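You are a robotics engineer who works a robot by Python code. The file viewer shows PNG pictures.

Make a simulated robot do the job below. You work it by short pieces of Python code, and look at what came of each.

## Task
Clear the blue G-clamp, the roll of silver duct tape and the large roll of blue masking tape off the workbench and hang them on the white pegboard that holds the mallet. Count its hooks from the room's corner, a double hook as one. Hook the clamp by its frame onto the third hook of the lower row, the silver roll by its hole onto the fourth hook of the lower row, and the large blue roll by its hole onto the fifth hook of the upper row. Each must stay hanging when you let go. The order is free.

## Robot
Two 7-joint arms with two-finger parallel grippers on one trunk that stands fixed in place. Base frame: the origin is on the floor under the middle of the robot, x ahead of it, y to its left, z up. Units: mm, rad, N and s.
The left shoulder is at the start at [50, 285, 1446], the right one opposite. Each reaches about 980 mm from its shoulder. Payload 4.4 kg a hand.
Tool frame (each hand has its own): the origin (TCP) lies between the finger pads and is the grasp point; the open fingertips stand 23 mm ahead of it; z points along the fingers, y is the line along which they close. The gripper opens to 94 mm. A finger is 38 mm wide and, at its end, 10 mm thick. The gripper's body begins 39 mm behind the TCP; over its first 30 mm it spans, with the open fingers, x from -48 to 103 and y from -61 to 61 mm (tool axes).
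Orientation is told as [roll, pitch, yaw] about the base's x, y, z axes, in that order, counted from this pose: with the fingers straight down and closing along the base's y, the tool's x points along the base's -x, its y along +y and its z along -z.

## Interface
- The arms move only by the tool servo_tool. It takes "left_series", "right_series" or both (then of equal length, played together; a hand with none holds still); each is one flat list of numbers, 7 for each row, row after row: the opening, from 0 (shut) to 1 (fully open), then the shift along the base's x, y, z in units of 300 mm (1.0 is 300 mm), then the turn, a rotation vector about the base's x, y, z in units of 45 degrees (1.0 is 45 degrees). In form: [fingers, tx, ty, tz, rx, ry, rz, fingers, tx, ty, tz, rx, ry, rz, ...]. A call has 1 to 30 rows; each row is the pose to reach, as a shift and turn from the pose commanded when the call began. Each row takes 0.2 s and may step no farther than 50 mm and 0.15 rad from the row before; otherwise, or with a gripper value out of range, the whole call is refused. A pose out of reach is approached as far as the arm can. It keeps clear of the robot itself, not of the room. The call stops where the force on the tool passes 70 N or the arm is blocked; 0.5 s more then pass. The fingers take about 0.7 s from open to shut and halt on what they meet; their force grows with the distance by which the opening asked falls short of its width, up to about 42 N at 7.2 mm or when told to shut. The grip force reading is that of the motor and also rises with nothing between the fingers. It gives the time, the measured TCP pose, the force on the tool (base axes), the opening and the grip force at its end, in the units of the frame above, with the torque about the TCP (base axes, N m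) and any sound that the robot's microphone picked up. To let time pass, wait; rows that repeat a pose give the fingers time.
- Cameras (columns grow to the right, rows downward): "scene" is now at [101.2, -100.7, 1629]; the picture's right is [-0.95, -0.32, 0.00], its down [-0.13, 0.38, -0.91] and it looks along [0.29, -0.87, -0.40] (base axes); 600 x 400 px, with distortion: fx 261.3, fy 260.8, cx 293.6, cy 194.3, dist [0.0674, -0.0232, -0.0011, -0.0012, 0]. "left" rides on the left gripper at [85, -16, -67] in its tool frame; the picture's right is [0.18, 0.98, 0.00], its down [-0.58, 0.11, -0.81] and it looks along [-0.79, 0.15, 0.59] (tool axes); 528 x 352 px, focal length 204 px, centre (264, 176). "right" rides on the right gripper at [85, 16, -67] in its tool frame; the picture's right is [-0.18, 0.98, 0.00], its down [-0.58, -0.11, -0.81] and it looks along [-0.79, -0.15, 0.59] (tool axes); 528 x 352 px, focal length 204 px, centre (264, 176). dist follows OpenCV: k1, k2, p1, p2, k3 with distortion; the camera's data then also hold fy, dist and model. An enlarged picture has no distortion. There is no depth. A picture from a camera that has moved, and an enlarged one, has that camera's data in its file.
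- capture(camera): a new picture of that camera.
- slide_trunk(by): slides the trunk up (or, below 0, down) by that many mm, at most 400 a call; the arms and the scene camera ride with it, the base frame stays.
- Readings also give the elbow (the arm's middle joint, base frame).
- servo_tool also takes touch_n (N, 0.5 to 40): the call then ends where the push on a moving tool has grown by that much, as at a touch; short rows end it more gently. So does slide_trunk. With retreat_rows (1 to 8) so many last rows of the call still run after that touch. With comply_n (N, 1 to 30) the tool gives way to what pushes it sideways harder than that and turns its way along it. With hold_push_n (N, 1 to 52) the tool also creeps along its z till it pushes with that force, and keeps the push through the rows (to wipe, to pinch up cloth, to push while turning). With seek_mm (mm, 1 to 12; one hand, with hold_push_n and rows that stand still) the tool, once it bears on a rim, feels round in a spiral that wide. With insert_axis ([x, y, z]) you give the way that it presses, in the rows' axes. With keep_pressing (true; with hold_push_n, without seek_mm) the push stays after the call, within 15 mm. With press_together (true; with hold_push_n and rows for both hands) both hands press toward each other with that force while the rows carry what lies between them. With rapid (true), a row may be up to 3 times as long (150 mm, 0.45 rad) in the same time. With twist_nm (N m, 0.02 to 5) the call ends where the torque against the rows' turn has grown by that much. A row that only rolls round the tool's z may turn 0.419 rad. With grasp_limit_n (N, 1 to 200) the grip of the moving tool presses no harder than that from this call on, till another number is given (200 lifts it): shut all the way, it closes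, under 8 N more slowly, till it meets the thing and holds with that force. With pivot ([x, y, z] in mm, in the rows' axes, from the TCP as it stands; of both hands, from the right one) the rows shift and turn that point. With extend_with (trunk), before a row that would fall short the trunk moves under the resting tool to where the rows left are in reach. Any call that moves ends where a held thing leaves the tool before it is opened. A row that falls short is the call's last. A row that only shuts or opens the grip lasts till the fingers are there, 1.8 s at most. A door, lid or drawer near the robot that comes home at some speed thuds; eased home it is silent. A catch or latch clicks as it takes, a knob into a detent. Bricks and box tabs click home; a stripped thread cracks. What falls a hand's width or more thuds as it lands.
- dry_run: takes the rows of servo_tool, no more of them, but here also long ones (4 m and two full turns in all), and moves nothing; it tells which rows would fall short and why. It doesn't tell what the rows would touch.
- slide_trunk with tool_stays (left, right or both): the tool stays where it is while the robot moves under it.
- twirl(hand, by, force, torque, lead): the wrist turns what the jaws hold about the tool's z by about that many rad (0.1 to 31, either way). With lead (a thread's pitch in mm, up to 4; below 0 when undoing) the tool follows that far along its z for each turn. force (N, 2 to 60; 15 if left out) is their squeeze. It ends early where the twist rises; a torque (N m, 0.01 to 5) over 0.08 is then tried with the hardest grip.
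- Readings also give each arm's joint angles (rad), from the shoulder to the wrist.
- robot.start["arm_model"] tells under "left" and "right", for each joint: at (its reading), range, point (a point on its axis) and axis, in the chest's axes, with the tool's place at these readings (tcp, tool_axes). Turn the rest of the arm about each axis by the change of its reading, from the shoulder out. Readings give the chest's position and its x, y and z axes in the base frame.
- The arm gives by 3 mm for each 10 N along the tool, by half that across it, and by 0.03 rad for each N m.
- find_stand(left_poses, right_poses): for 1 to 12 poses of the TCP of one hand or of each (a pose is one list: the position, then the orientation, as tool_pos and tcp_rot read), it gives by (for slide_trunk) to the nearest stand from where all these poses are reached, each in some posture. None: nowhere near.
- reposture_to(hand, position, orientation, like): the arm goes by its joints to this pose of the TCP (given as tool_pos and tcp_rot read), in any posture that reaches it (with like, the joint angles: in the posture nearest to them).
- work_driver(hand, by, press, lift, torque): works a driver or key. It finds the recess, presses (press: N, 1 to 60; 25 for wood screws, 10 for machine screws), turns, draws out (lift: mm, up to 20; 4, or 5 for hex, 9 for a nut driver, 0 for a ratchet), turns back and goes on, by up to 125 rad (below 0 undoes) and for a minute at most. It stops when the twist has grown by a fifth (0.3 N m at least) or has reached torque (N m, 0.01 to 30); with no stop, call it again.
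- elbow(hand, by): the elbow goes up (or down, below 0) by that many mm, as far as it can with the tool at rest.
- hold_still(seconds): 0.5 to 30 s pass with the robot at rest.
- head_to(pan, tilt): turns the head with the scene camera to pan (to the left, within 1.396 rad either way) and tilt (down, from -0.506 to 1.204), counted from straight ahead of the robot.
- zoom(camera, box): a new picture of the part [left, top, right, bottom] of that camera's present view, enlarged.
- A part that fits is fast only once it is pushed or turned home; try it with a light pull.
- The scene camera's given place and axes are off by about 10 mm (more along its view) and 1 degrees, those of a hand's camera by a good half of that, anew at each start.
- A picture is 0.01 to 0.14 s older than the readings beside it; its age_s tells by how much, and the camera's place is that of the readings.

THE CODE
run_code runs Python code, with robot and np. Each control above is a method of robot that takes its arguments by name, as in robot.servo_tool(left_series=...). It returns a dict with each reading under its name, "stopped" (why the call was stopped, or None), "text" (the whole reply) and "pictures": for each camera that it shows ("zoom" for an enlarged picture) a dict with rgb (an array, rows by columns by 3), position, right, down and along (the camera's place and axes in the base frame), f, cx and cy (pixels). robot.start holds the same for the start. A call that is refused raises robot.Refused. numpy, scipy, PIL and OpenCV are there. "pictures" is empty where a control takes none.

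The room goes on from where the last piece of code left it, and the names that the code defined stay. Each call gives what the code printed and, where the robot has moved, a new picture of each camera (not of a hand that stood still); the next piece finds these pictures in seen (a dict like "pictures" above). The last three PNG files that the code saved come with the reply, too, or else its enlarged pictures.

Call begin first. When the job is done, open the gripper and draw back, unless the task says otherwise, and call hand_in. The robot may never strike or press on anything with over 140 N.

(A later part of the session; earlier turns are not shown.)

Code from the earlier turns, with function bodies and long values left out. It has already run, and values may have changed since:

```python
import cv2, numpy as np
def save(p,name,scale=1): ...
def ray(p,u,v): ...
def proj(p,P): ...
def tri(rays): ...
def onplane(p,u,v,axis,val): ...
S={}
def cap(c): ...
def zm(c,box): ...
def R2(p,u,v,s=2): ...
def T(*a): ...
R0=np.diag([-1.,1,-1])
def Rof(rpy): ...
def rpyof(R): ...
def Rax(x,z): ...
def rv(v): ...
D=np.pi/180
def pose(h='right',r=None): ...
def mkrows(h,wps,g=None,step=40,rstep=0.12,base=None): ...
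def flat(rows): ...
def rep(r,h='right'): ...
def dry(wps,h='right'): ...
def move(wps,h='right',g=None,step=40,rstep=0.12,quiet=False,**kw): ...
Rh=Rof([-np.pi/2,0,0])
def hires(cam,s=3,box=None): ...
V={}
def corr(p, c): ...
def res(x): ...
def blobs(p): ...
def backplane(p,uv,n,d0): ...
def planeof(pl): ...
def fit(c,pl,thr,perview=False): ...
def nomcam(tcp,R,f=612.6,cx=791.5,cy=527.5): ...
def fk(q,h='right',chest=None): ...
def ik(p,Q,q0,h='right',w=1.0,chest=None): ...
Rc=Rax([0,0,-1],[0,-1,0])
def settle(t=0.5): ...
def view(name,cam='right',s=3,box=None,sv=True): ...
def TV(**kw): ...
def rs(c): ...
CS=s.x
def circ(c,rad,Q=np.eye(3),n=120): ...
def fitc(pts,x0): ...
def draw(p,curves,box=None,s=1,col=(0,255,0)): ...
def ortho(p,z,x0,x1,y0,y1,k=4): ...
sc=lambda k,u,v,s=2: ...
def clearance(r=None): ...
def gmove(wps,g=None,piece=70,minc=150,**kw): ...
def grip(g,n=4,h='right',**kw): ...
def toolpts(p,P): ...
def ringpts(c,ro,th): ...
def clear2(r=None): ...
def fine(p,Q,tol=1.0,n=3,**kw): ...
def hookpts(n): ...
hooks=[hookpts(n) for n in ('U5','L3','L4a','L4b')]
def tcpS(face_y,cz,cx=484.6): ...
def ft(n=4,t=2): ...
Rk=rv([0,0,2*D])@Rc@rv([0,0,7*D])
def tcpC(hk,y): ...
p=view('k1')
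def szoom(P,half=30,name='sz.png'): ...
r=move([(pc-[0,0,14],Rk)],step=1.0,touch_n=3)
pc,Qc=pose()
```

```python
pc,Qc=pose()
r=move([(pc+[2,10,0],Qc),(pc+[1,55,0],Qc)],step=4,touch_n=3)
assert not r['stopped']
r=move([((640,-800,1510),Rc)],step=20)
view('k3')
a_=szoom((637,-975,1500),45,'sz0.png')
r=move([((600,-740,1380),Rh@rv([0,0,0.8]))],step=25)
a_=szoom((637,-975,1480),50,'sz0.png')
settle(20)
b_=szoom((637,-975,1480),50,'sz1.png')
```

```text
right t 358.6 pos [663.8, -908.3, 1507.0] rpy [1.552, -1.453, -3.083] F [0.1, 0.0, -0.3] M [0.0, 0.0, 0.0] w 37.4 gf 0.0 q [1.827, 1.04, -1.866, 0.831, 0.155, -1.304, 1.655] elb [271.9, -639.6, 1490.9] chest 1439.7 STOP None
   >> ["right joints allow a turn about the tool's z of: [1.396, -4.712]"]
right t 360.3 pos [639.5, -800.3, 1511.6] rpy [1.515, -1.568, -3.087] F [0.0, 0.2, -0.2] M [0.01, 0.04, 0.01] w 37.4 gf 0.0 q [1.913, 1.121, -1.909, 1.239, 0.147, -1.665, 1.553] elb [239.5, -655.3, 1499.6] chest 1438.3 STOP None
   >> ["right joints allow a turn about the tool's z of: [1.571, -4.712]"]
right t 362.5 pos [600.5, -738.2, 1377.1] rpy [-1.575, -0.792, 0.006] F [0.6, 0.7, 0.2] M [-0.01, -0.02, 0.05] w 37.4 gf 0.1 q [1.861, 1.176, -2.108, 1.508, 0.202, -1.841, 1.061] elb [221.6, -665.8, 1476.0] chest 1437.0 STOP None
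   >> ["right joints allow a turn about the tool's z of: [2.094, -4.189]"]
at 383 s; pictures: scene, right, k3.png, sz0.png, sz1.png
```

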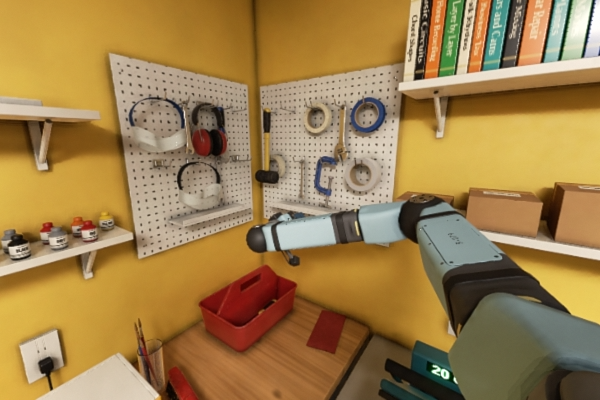

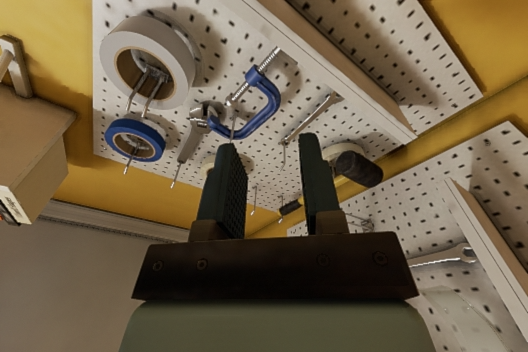

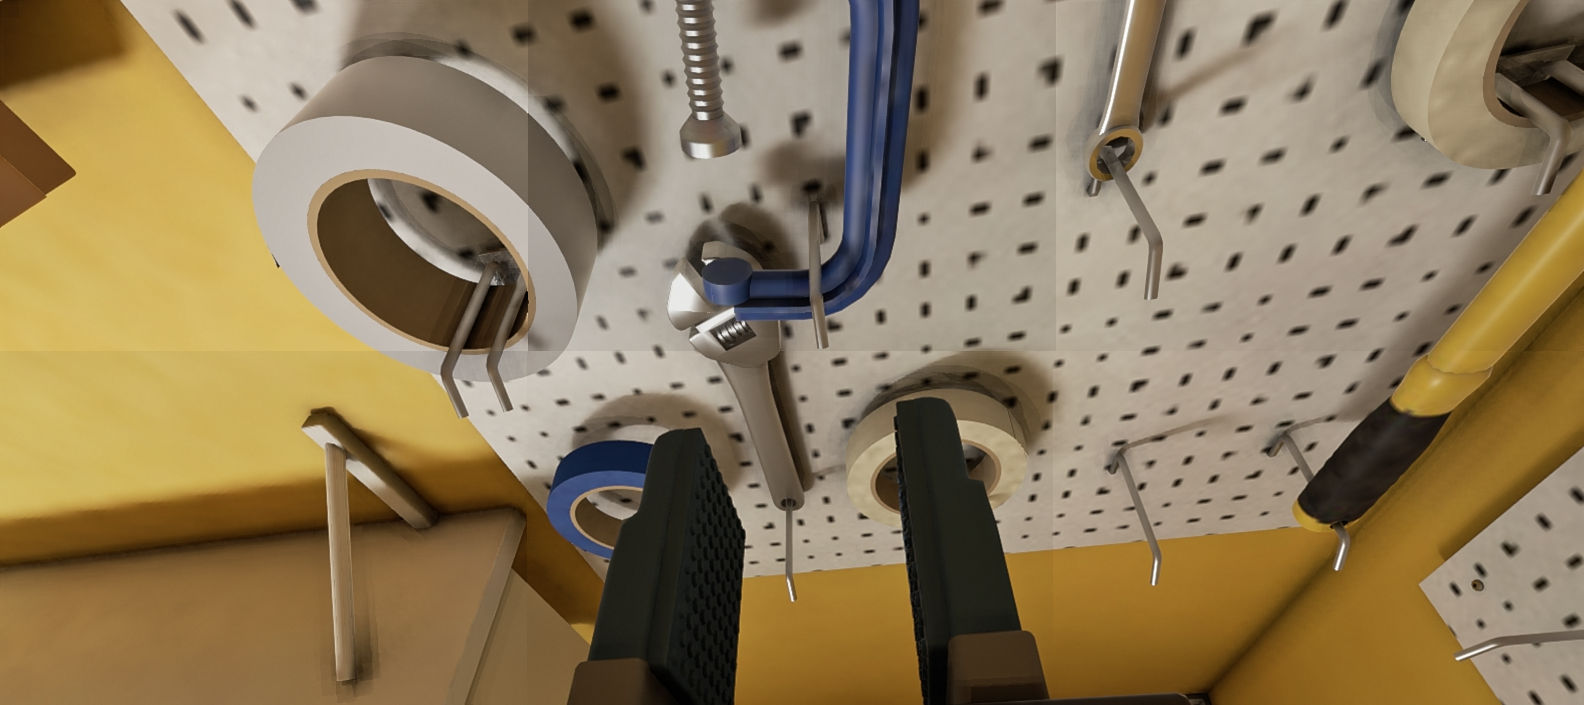

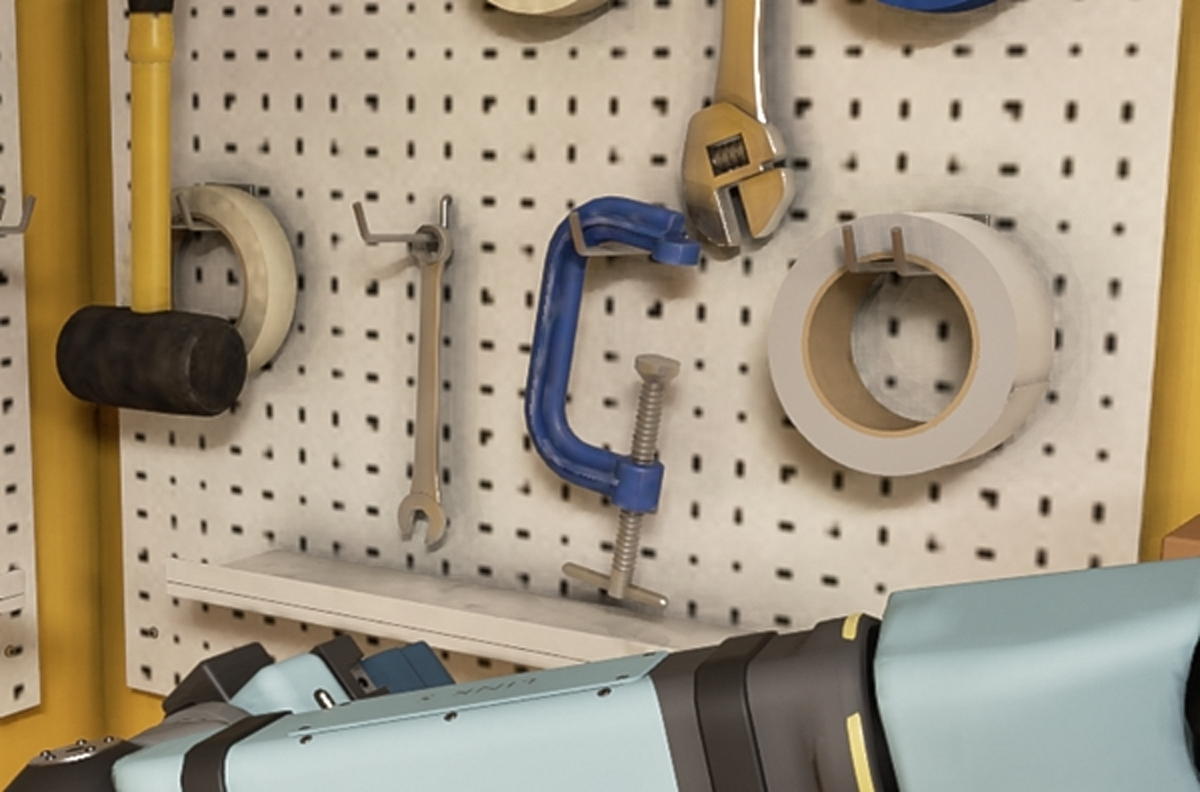

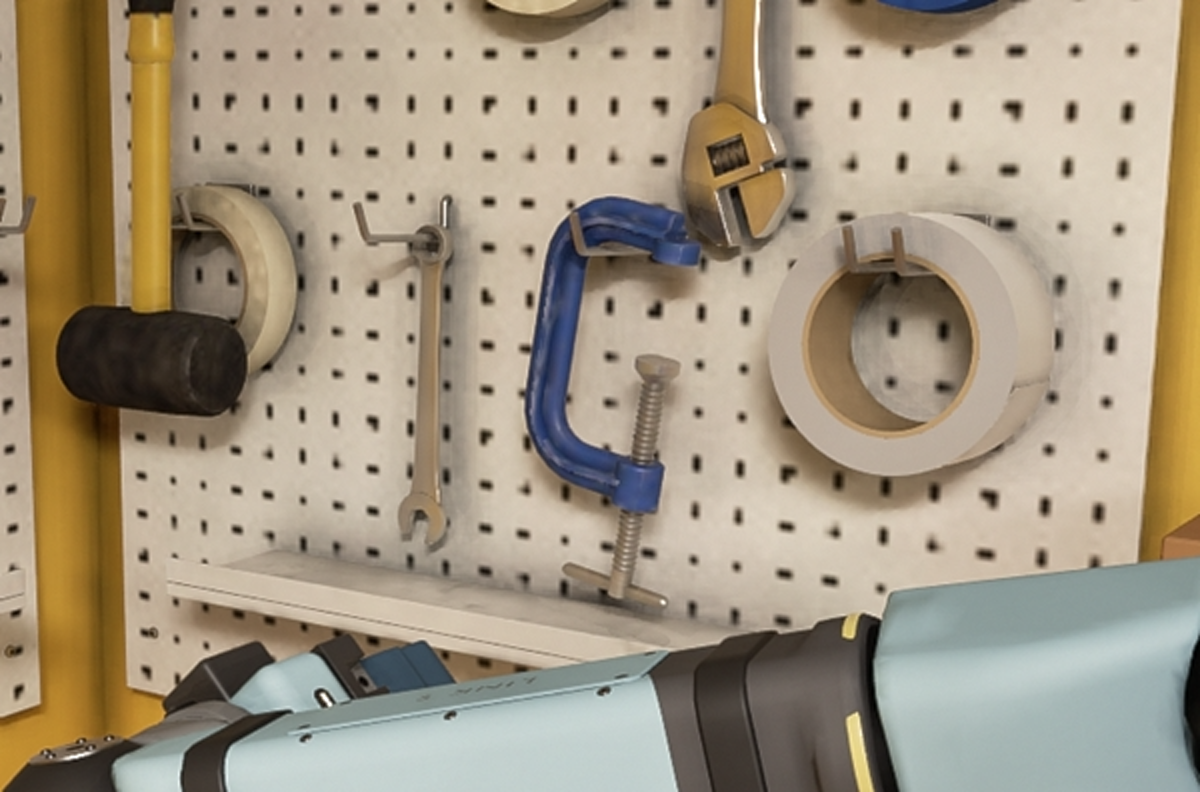

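```python
Rp=Rof([-15*D,15*D,0])
for P in [(400,-580,1300),(300,-565,1290),(225,-560,1290),(225,-560,1180),(225,-622,1219)]:
    for q0 in ([1.9,1.4,-2.0,2.0,1.5,-1.5,0.5],[0.0,2.2,-0.3,2.1,2.0,-0.8,0.3],[1.0,1.8,-1.2,2.1,1.6,-1.2,0.3]):
        q,e=ik(np.array(P,float),Rp,np.array(q0)); pts=fk(q)[2]; print(P,q.round(2),round(e,1),pts[3].round(),pts[5].round())
dry([((520,-620,1320),R0),((400,-580,1300),Rp),((225,-560,1290),Rp),((225,-560,1180),Rp),((225,-622,1219),Rp)])
```

```text
(400, -580, 1300) [ 1.97  1.55 -1.94  2.03  1.47 -1.94  0.42] 0.0 [  76. -705. 1441.] [ 440. -538. 1451.]
(400, -580, 1300) [-0.28  2.4  -0.27  2.03  2.   -1.1   0.28] 0.0 [ 151. -574. 1725.] [ 440. -538. 1451.]
(400, -580, 1300) [-0.17  2.07 -0.14  2.03  1.77 -1.43  0.4 ] 0.0 [ 102. -654. 1631.] [ 440. -538. 1451.]
(300, -565, 1290) [ 1.87  1.79 -1.82  2.29  1.44 -2.    0.44] 0.0 [ -18. -699. 1411.] [ 341. -523. 1441.]
(300, -565, 1290) [-0.07  2.44 -0.52  2.29  1.89 -0.99  0.35] 0.0 [  89. -563. 1750.] [ 340. -523. 1441.]
(300, -565, 1290) [ 0.96  1.82 -1.03  2.29  1.53 -1.78  0.46] 0.0 [ -17. -696. 1496.] [ 340. -523. 1441.]
(225, -560, 1290) [ 1.74  1.99 -1.68  2.45  1.43 -2.    0.39] 0.0 [-101. -677. 1409.] [ 266. -518. 1441.]
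(225, -560, 1290) [ 0.06  2.54 -0.74  2.45  1.81 -0.88  0.34] 0.0 [  45. -535. 1775.] [ 266. -518. 1441.]
(225, -560, 1290) [ 0.9   2.06 -1.08  2.45  1.55 -1.62  0.42] 0.0 [ -89. -663. 1558.] [ 265. -518. 1441.]
(225, -560, 1180) [ 1.66  1.96 -1.99  2.4   1.18 -1.72  0.45] 0.0 [ -90. -681. 1416.] [ 266. -518. 1331.]
(225, -560, 1180) [-0.18  2.26 -0.71  2.4   1.42 -0.85  0.69] 0.0 [ 109. -618. 1686.] [ 266. -518. 1331.]
(225, -560, 1180) [ 0.82  1.93 -1.34  2.4   1.28 -1.43  0.55] 0.0 [ -41. -686. 1528.] [ 266. -518. 1331.]
(225, -622, 1219) [ 1.68  2.04 -1.84  2.3   1.23 -1.79  0.23] 0.0 [-123. -668. 1413.] [ 265. -580. 1370.]
(225, -622, 1219) [-0.1   2.39 -0.84  2.3   1.63 -0.75  0.37] 0.0 [  92. -583. 1731.] [ 266. -580. 1370.]
(225, -622, 1219) [ 0.84  2.05 -1.28  2.3   1.38 -1.41  0.33] 0.0 [ -77. -667. 1558.] [ 265. -580. 1370.]
13 every row is in reach
at 383 s; pictures: scene
```

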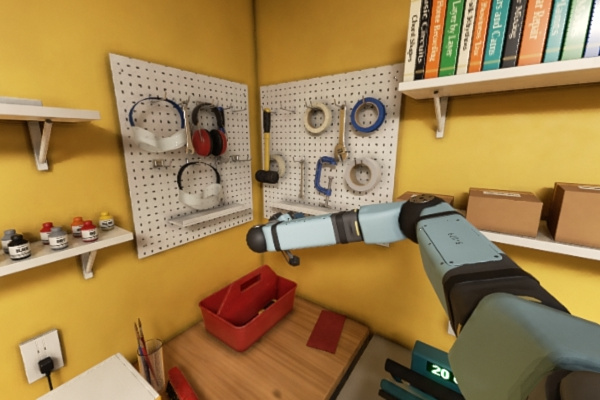

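```python
robot.head_to(pan=-0.9,tilt=0.55)
Rp=Rof([-10*D,8*D,0])
gmove([((540,-620,1310),R0),((400,-570,1290),Rp)],g=0.0,piece=60,minc=130); print(clear2())
gmove([((300,-555,1280),Rp)],piece=40,minc=100); print(clear2())
view('q0')
gmove([((228,-548,1265),Rp)],piece=40,minc=100); print(clear2())
view('q1');
```

```text
[580.8, -699.3, 1355.4] elb [178.0, -685.1, 1477.7] clear 290 w 0.1
   [560.7, -660.1, 1331.4] elb [150.5, -692.2, 1467.2] clear 285 w 0.1
   [540.4, -618.1, 1310.1] elb [144.6, -695.4, 1461.7] clear 280 w 0.1
   [494.5, -604.2, 1303.8] elb [115.7, -697.4, 1452.5] clear 274 w 0.1
   [443.8, -587.2, 1296.4] elb [81.7, -701.7, 1445.1] clear 268 w 0.1
   [401.3, -568.6, 1289.8] elb [57.6, -703.7, 1441.2] clear 264 w 0.1
right t 391.0 pos [401.1, -568.6, 1289.9] rpy [-0.17, 0.135, -0.003] F [-0.5, 0.0, 0.5] M [-0.02, 0.0, 0.05] w 0.1 gf 30.2 q [1.766, 1.6, -1.749, 2.072, 1.484, -1.785, 0.454] elb [57.6, -703.7, 1441.2] chest 1441.3 STOP None
134
   [364.8, -563.1, 1286.8] elb [23.1, -704.6, 1435.3] clear 260 w 0.1
   [333.2, -559.3, 1283.7] elb [-4.6, -702.9, 1431.7] clear 257 w 0.1
   [301.2, -555.4, 1280.3] elb [-41.5, -694.3, 1420.4] clear 248 w 0.1
right t 395.5 pos [300.2, -556.5, 1279.8] rpy [-0.177, 0.138, -0.004] F [-0.1, 0.7, -0.1] M [0.0, 0.01, 0.0] w 0.1 gf 30.7 q [1.758, 1.841, -1.731, 2.321, 1.454, -1.82, 0.461] elb [-41.5, -694.3, 1420.4] chest 1439.8 STOP None
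146
   [262.8, -552.3, 1273.2] elb [-83.8, -685.3, 1416.8] clear 245 w 0.1
   [226.3, -547.2, 1266.3] elb [-123.1, -670.7, 1428.7] clear 251 w 0.1
right t 398.6 pos [228.7, -546.7, 1266.0] rpy [-0.172, 0.139, -0.005] F [0.0, -0.4, -0.5] M [0.02, 0.0, 0.01] w 0.1 gf 30.5 q [1.639, 2.04, -1.681, 2.466, 1.414, -1.761, 0.41] elb [-121.6, -666.4, 1430.4] chest 1441.9 STOP None
172
at 399 s; pictures: scene, right, q0.png, q1.png
```

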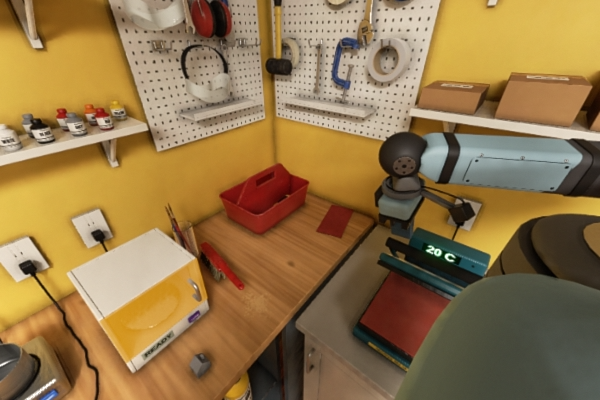

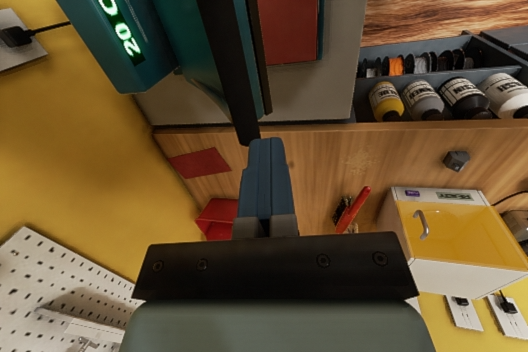

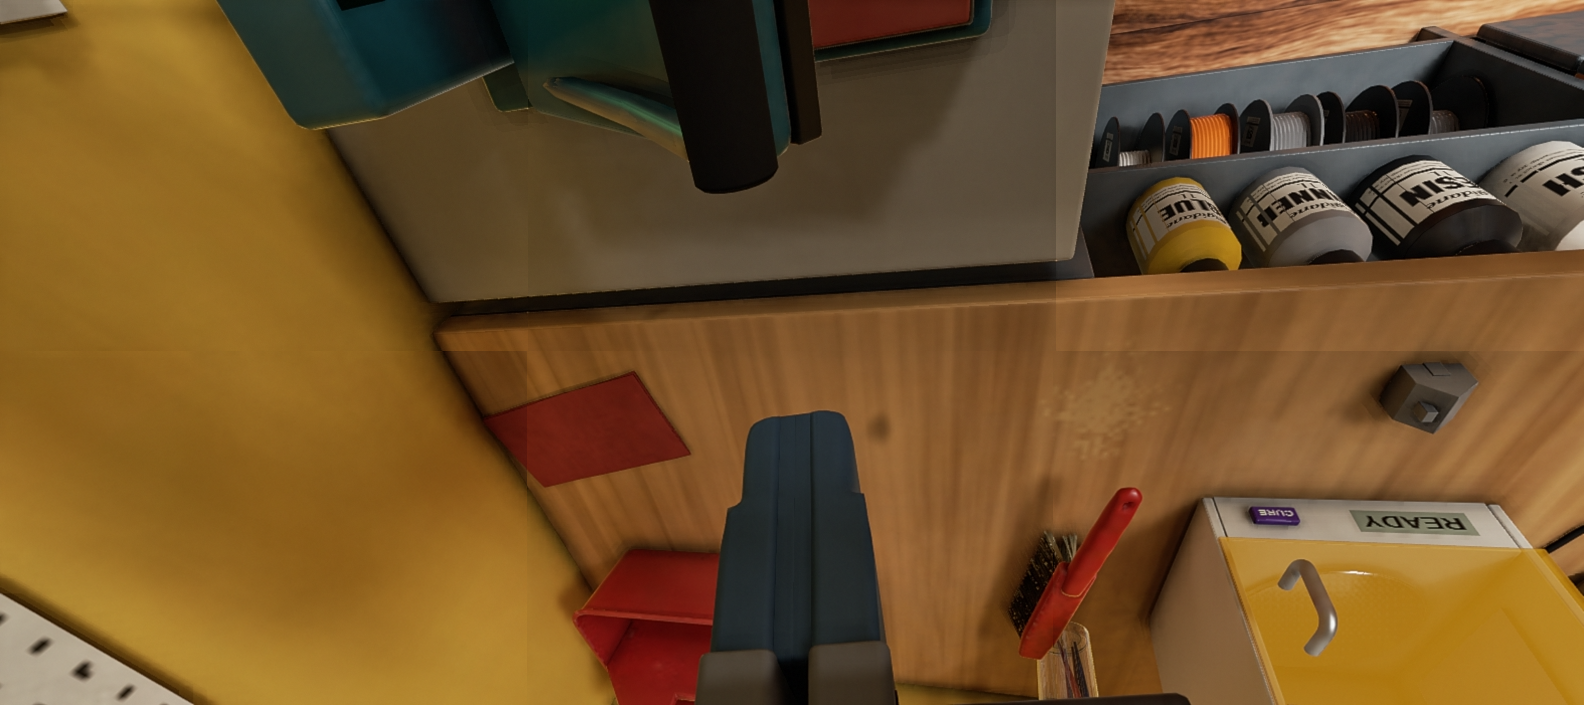

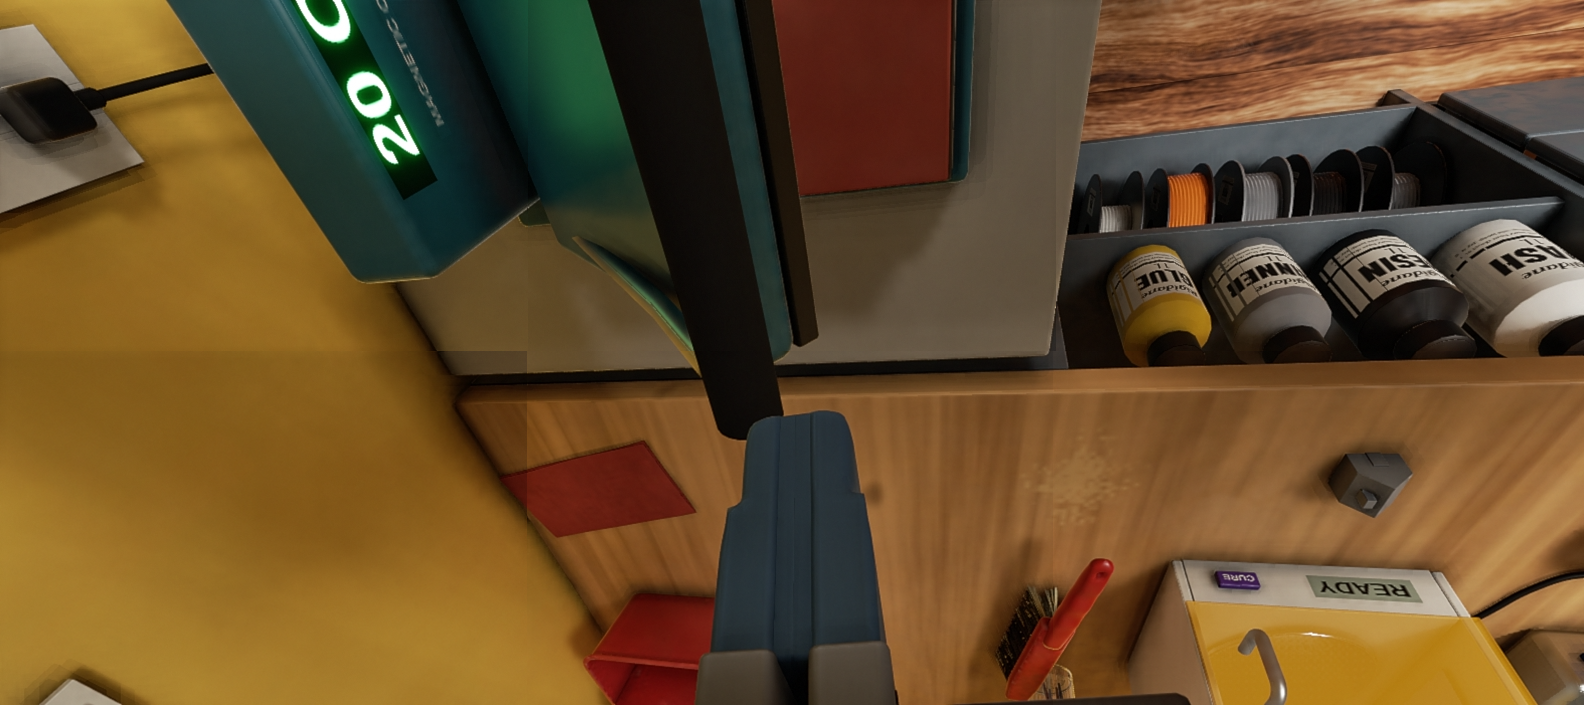

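```python
print(TV(q0=(736,181),q1=(750,428),p0=(685,564)), TV(q0=(821,136),q1=(817,338),p0=(690,480)))
r=move([((228,-552,1183),Rp)],step=6,touch_n=4); assert not r['stopped']
r=move([((228,-585,1183),Rp)],step=2,touch_n=4)
view('q2'); print(clear2())
```

```text
(array([ 262. , -592.7, 1177.7]), [1.5, 1.9, 2.6]) (array([ 270.1, -582.1, 1104.3]), [0.7, 1.0, 1.6])
right t 403.6 pos [232.0, -551.7, 1182.1] rpy [-0.169, 0.14, 0.008] F [0.5, 0.5, 0.0] M [-0.02, 0.0, 0.02] w 0.1 gf 29.9 q [1.524, 1.986, -1.874, 2.416, 1.227, -1.529, 0.45] elb [-103.0, -677.7, 1440.0] chest 1439.8 STOP None
   >> ["right joints allow a turn about the tool's z of: [2.618, -3.491]"]
right t 406.2 pos [230.7, -566.5, 1181.7] rpy [-0.169, 0.14, 0.008] F [0.0, -0.1, -0.2] M [0.01, 0.02, 0.01] w 0.1 gf 30.1 q [1.532, 2.011, -1.871, 2.388, 1.229, -1.527, 0.398] elb [-111.6, -676.0, 1439.3] chest 1439.9 STOP stopped in row 10 (right hand): the force on the tool changed by as much as was asked; the commanded pose now lies on the row's line, as far along as the tool got
   >> ["right joints allow a turn about the tool's z of: [2.618, -3.491]", "stopped in row 10 (right hand): the force on the tool changed by as much as was asked; the commanded pose now lies on the row's line, as far along as the tool got"]
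168
at 407 s; pictures: scene, right, q2.png
```

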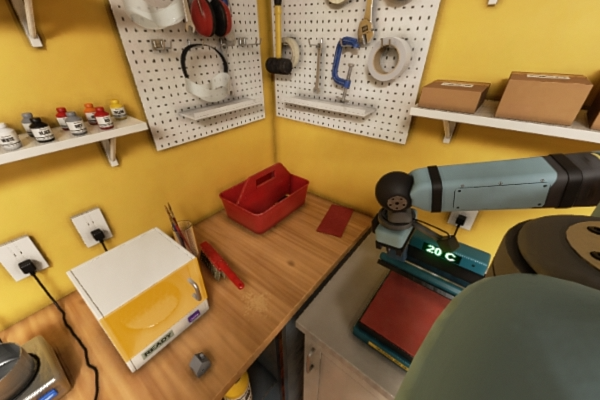

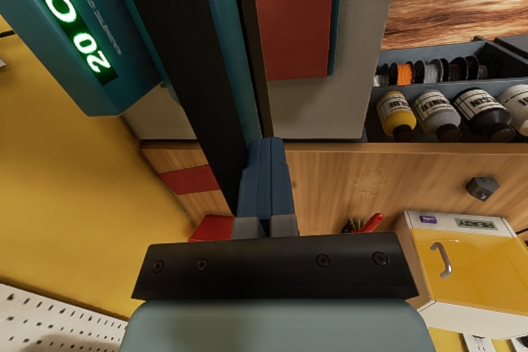

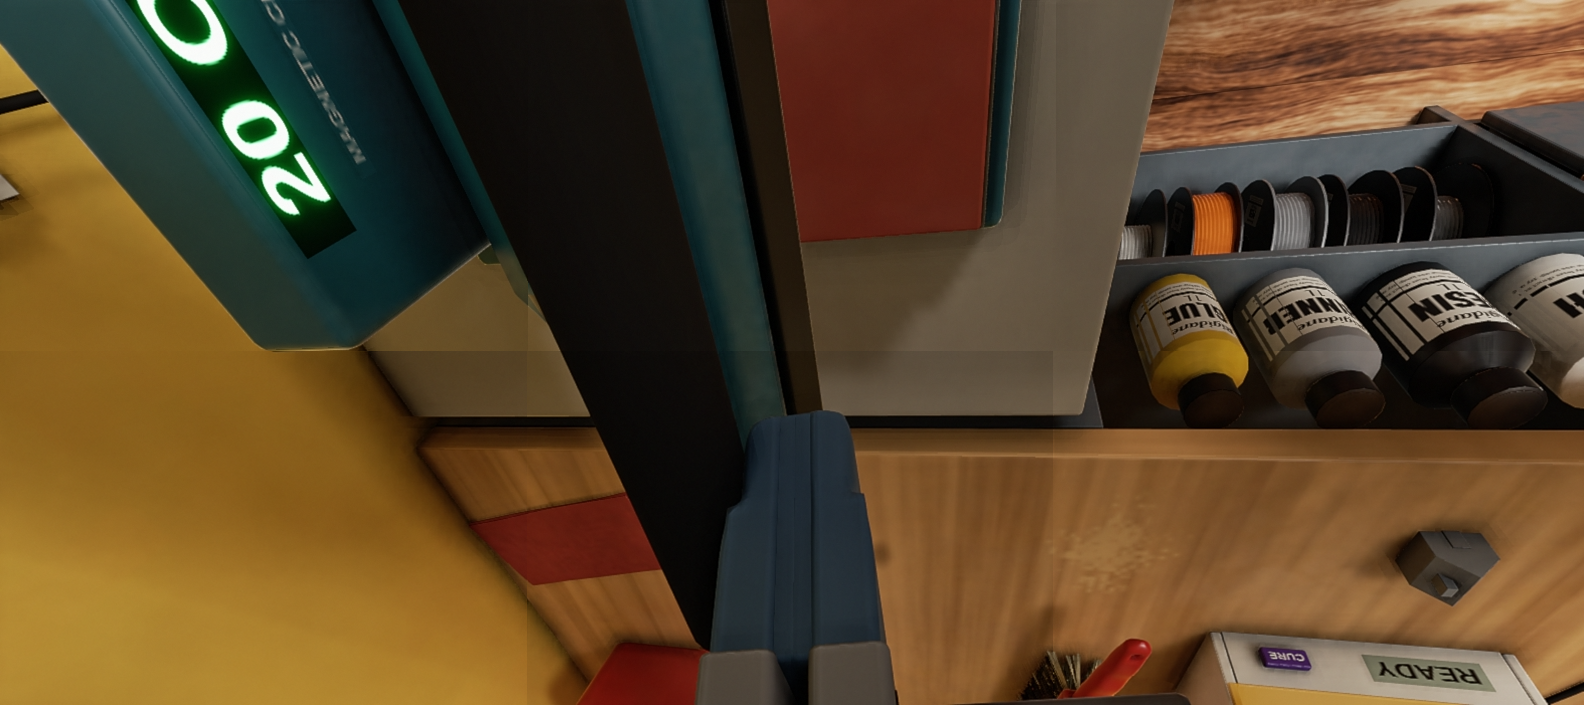

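```python
pt,_=pose(); a0=50.4*D; rr=299
def arc(a): return pt+[0,rr*(np.cos(a*D)-np.cos(a0)),rr*(np.sin(a*D)-np.sin(a0))]
r=move([(arc(a),Rp) for a in np.arange(51,56.1,0.5)],touch_n=32)
print(ft(1,0.5))
if not r['stopped']:
    r=move([(arc(a),Rp) for a in np.arange(56.5,61.1,0.5)],touch_n=18)
    print(ft(1,0.5))
view('q3'); print(clear2())
```

```text
right t 409.3 pos [230.2, -585.2, 1198.9] rpy [-0.175, 0.138, -0.008] F [2.3, 12.6, -5.1] M [0.21, -0.19, -0.2] w 0.1 gf 29.9 q [1.531, 2.042, -1.812, 2.36, 1.267, -1.553, 0.344] elb [-127.6, -668.9, 1441.0] chest 1439.3 STOP None
   >> ["right joints allow a turn about the tool's z of: [2.793, -3.316]"]
(array([ 2.4, 11.9, -5. ]), array([ 0.2 , -0.14, -0.24]))
right t 412.2 pos [229.7, -611.5, 1216.9] rpy [-0.177, 0.143, -0.011] F [0.0, 16.1, 0.2] M [0.18, 0.0, -0.35] w 0.1 gf 29.7 q [1.536, 2.07, -1.745, 2.311, 1.312, -1.592, 0.258] elb [-134.8, -664.6, 1442.5] chest 1437.3 STOP None
   >> ["right joints allow a turn about the tool's z of: [2.793, -3.316]"]
(array([-0.7, 16.1,  1.4]), array([ 0.16,  0.04, -0.33]))
179
at 413 s; pictures: scene, right, left, q3.png
```

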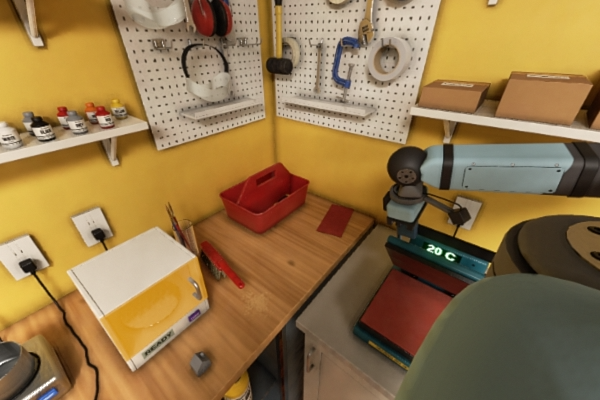

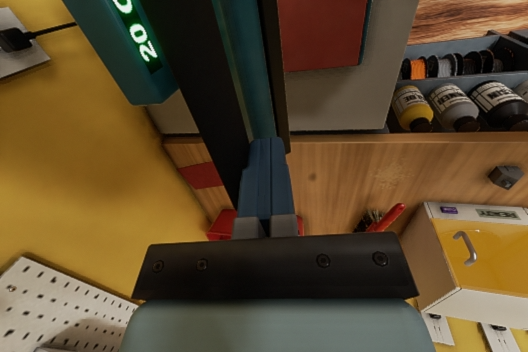

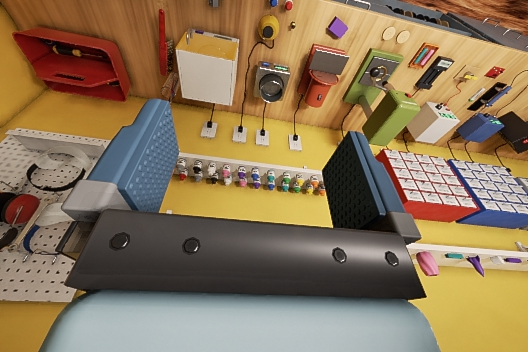

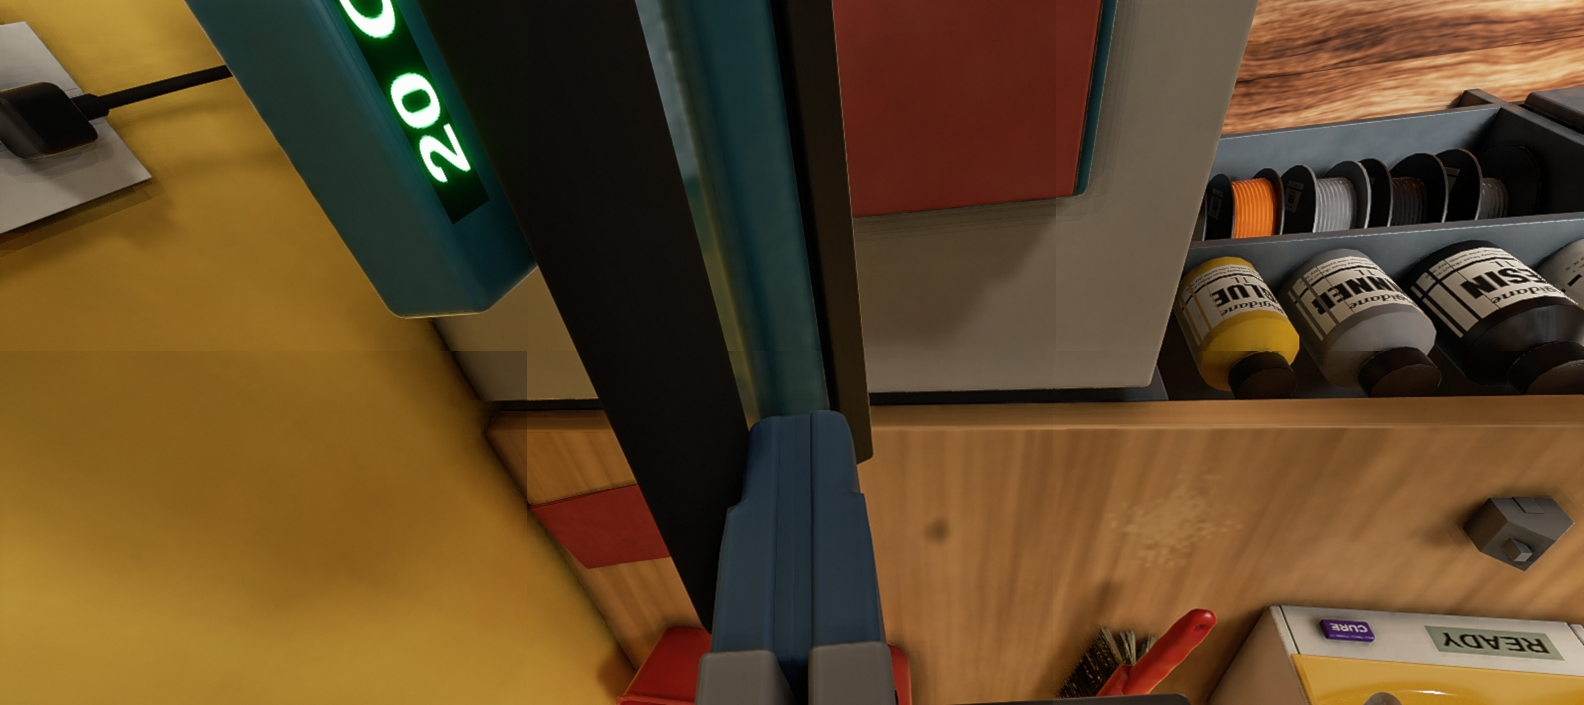

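```python
r=move([(arc(a),Rp) for a in np.arange(61.3,63.5,0.3)],touch_n=8)
print(ft(1,0.5))
pc,_=pose()
r=move([(pc+[0,25,-3],Rp),(pc+[5,35,70],Rp)],step=8)
view('q4')
gmove([((400,-570,1300),Rp),((540,-560,1300),R0)],g=1.0,piece=60,minc=100)
robot.head_to(pan=-0.6,tilt=0.6); S['e1']=cap('scene')
save(np.hstack([S['h1']['rgb'][180:400,380:600],S['e1']['rgb'][180:400,380:600]]),'cmp.png',3.5)
print(S['e1']['position'],S['h1']['position'])
```

```text
right t 414.2 pos [230.0, -611.4, 1215.3] rpy [-0.175, 0.148, -0.002] F [1.2, 5.7, -0.5] M [0.09, -0.07, -0.11] w 0.1 gf 30.0 q [1.527, 2.066, -1.74, 2.313, 1.314, -1.59, 0.255] elb [-132.2, -664.2, 1442.1] chest 1437.1 STOP stopped in row 2 (right hand): the force on the tool changed by as much as was asked; the commanded pose now lies on the row's line, as far along as the tool got
   >> ["right joints allow a turn about the tool's z of: [2.793, -3.316]", "stopped in row 2 (right hand): the force on the tool changed by as much as was asked; the commanded pose now lies on the row's line, as far along as the tool got"]
(array([0.6, 5.8, 0.2]), array([ 0.11,  0.05, -0.13]))
right t 418.0 pos [235.8, -577.2, 1283.8] rpy [-0.17, 0.14, 0.003] F [0.2, -0.4, 1.2] M [-0.01, 0.0, -0.02] w 0.1 gf 30.4 q [1.567, 2.047, -1.559, 2.393, 1.464, -1.763, 0.321] elb [-124.4, -666.2, 1438.1] chest 1438.1 STOP None
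   >> ["right joints allow a turn about the tool's z of: [2.618, -3.316]"]
   [290.2, -574.5, 1289.8] elb [-62.4, -689.7, 1441.9] clear 265 w 93.7
   [346.7, -571.0, 1294.3] elb [-1.0, -702.9, 1439.3] clear 263 w 93.7
   [396.2, -572.4, 1301.4] elb [51.9, -704.4, 1441.8] clear 262 w 93.7
   [442.9, -567.5, 1300.5] elb [89.4, -706.2, 1437.1] clear 261 w 93.7
   [494.2, -565.9, 1299.8] elb [130.7, -698.1, 1435.7] clear 261 w 93.7
   [538.4, -558.3, 1298.9] elb [164.7, -689.1, 1433.3] clear 259 w 93.7
right t 425.0 pos [538.7, -558.6, 1299.2] rpy [0.0, 0.003, -0.006] F [-0.8, 0.8, 0.7] M [0.0, 0.03, -0.02] w 93.7 gf 0.1 q [1.52, 1.347, -1.452, 1.733, 1.573, -1.642, 0.389] elb [162.8, -688.6, 1433.7] chest 1438.0 STOP None
[ 150.6  -56.8 1601.4] [ 150.4  -57.1 1609.7]
at 426 s; pictures: scene, right, left, q4.png, cmp.png
```

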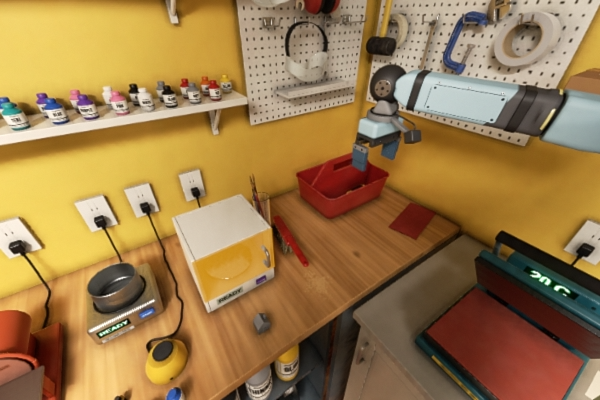

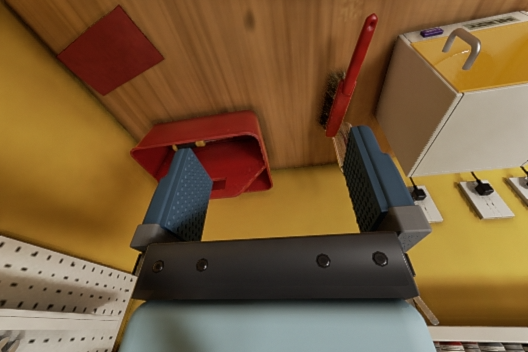

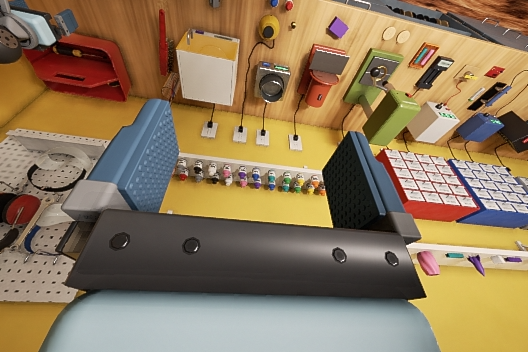

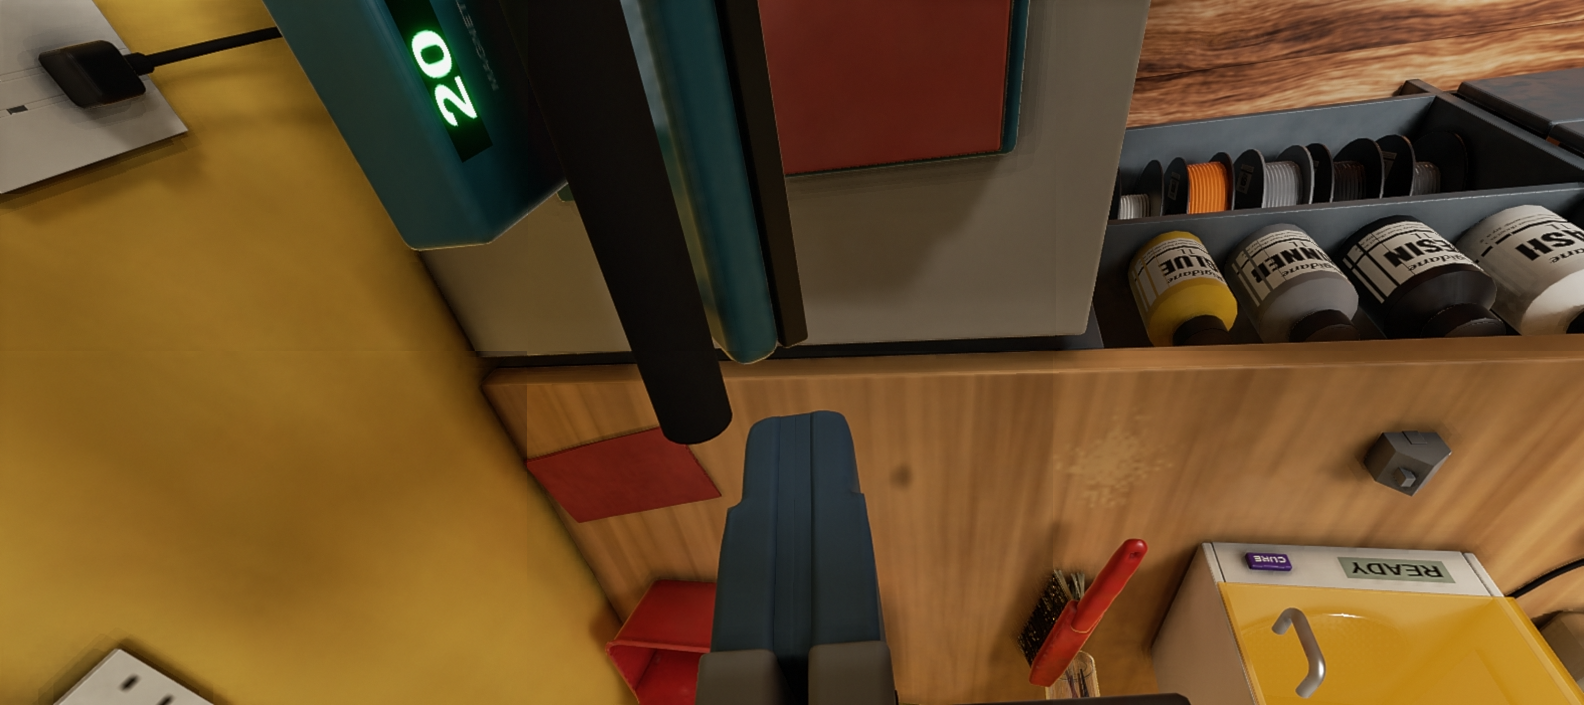

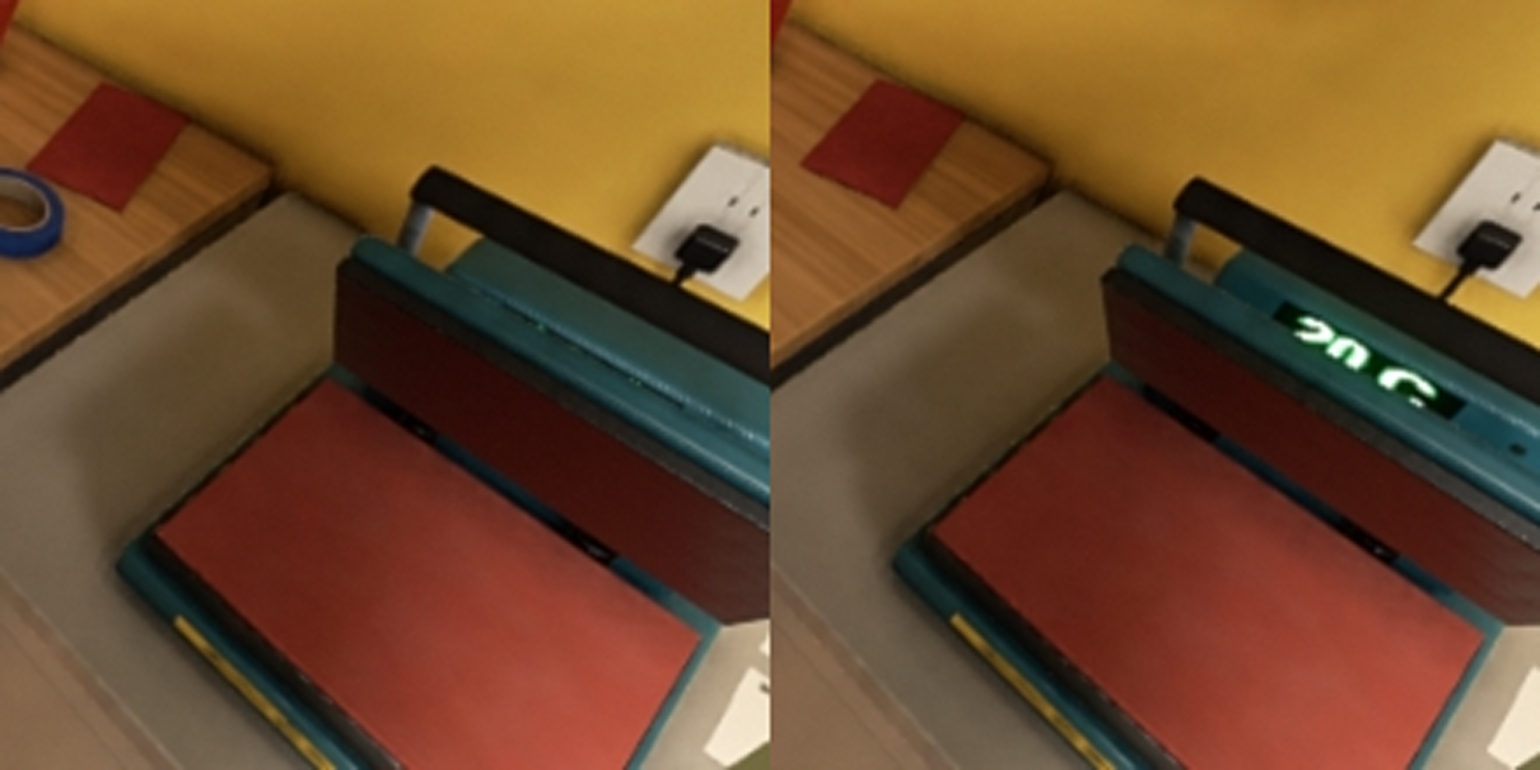

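```python
print('now',onplane(corr(S['e1'],CS),380+(1192-770)/3.5,180+196/3.5,0,260),'start',onplane(corr(S['h1'],CS),380+427/3.5,180+185/3.5,0,260), tri([ray(V['q4'],697,424),ray(corr(S['e1'],CS),380+(1192-770)/3.5,180+196/3.5)]))
gmove([((400,-570,1300),Rp),((232,-582,1290),Rp)],g=0.0,piece=50,minc=100); print(clear2())
r=move([((230,-590,1214),Rp)],step=6,touch_n=4); assert not r['stopped']
r=move([((230,-622,1214),Rp)],step=2,touch_n=4)
pt2,_=pose(); print(pt2)
```

```text
now [ 260.    -642.156 1204.051] start [ 260.    -653.361 1212.96 ] (array([ 258.242, -631.28 , 1211.811]), [0.4, 0.4])
   [496.0, -563.0, 1301.8] elb [127.5, -692.9, 1437.0] clear 261 w 0.0
   [446.6, -568.1, 1298.2] elb [91.6, -704.5, 1434.7] clear 261 w 0.0
   [399.3, -570.8, 1300.1] elb [53.6, -703.9, 1440.1] clear 263 w 0.0
   [358.9, -570.7, 1295.3] elb [13.5, -705.3, 1439.0] clear 263 w 0.0
   [315.9, -578.4, 1296.5] elb [-35.6, -697.3, 1438.3] clear 262 w 0.0
   [273.5, -578.6, 1292.4] elb [-82.3, -685.1, 1442.9] clear 265 w 0.0
   [230.9, -584.5, 1290.9] elb [-128.6, -662.5, 1453.8] clear 274 w 0.0
right t 435.6 pos [231.4, -584.5, 1290.9] rpy [-0.17, 0.142, 0.002] F [1.3, -0.1, 0.7] M [0.03, 0.0, -0.03] w 0.0 gf 32.1 q [1.487, 2.066, -1.47, 2.386, 1.499, -1.749, 0.298] elb [-128.6, -662.5, 1453.8] chest 1436.3 STOP None
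177
right t 439.2 pos [228.1, -586.5, 1214.7] rpy [-0.176, 0.138, 0.002] F [-0.5, -0.3, 1.3] M [-0.02, 0.02, -0.01] w 0.0 gf 32.4 q [1.412, 2.053, -1.667, 2.375, 1.326, -1.539, 0.333] elb [-123.8, -665.0, 1458.9] chest 1434.6 STOP None
   >> ["right joints allow a turn about the tool's z of: [2.618, -3.316]"]
right t 442.5 pos [230.0, -610.5, 1213.5] rpy [-0.176, 0.138, 0.002] F [0.0, 0.3, -0.4] M [0.02, -0.03, 0.01] w 0.0 gf 32.5 q [1.4, 2.065, -1.655, 2.32, 1.333, -1.522, 0.269] elb [-127.6, -660.5, 1461.0] chest 1434.6 STOP stopped in row 14 (right hand): the force on the tool changed by as much as was asked; the commanded pose now lies on the row's line, as far along as the tool got
   >> ["right joints allow a turn about the tool's z of: [2.793, -3.316]", "stopped in row 14 (right hand): the force on the tool changed by as much as was asked; the commanded pose now lies on the row's line, as far along as the tool got"]
[ 230.  -610.5 1213.5]
at 442 s; pictures: scene, right
```

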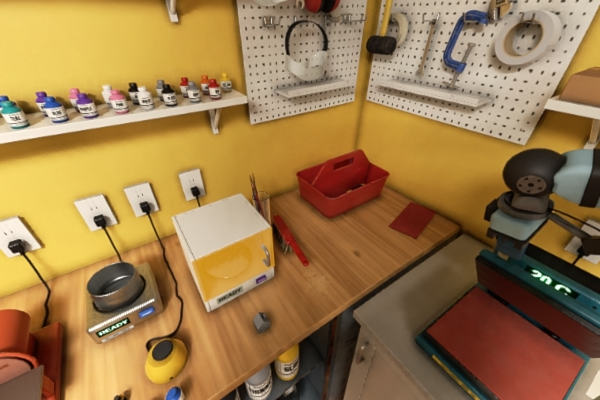

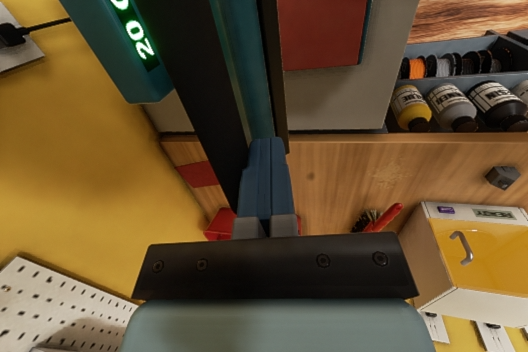

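```python
r=move([(pt2+np.array([0,-14,7.5])*k/10,Rp) for k in range(1,11)],touch_n=26)
print(ft(1,0.5))
pc,_=pose()
r=move([(pc+[0,25,-3],Rp),(pc+[5,35,70],Rp)],step=8)
gmove([((400,-570,1300),Rp),((560,-500,1260),R0)],g=1.0,piece=60,minc=100)
S['e2']=cap('scene')
print('now',onplane(corr(S['e2'],CS),500,234,0,260))
save(np.hstack([S['h1']['rgb'][180:400,380:600],S['e2']['rgb'][180:400,380:600]]),'cmp.png',3.5)
save(np.vstack([S['h1']['rgb'],S['e2']['rgb']]),'cmp2.png',1.6)
robot.head_to(pan=-1.0,tilt=0.1); settle(10)
szoom((660,-1000,1590),78,'fin.png');
```

```text
right t 444.8 pos [231.9, -620.3, 1220.0] rpy [-0.171, 0.134, -0.005] F [-0.3, 11.3, -6.1] M [0.15, -0.15, -0.2] w 0.0 gf 32.8 q [1.398, 2.075, -1.634, 2.295, 1.356, -1.525, 0.237] elb [-133.6, -660.6, 1464.6] chest 1433.4 STOP None
   >> ["right joints allow a turn about the tool's z of: [2.793, -3.142]"]
(array([-0.7, 11.3, -6.4]), array([ 0.16, -0.14, -0.19]))
right t 448.7 pos [236.7, -588.6, 1290.9] rpy [-0.179, 0.145, 0.006] F [-0.9, -0.4, 0.3] M [0.0, 0.02, 0.01] w 0.0 gf 32.8 q [1.466, 2.059, -1.459, 2.372, 1.489, -1.738, 0.286] elb [-129.1, -665.0, 1458.0] chest 1436.2 STOP None
   >> ["right joints allow a turn about the tool's z of: [2.618, -3.142]"]
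   [288.2, -584.8, 1293.5] elb [-69.8, -691.0, 1453.4] clear 274 w 94.0
   [347.4, -574.9, 1296.4] elb [-1.3, -704.5, 1446.2] clear 267 w 94.0
   [401.4, -568.1, 1303.3] elb [58.5, -701.9, 1439.9] clear 263 w 94.0
   [451.7, -547.5, 1288.3] elb [107.2, -703.8, 1429.3] clear 257 w 94.0
   [505.0, -519.5, 1271.5] elb [156.7, -691.3, 1419.0] clear 249 w 94.0
   [564.4, -499.9, 1263.2] elb [205.5, -674.8, 1413.6] clear 243 w 94.0
right t 458.1 pos [564.3, -499.9, 1263.2] rpy [-0.003, 0.002, 0.001] F [-0.4, 0.5, -0.5] M [0.0, -0.01, -0.03] w 94.0 gf 0.0 q [1.407, 1.237, -1.395, 1.749, 1.52, -1.604, 0.506] elb [205.5, -674.8, 1413.6] chest 1436.6 STOP None
now [ 260.    -629.068 1215.401]
at 469 s; pictures: scene, right, cmp.png, cmp2.png, fin.png
```

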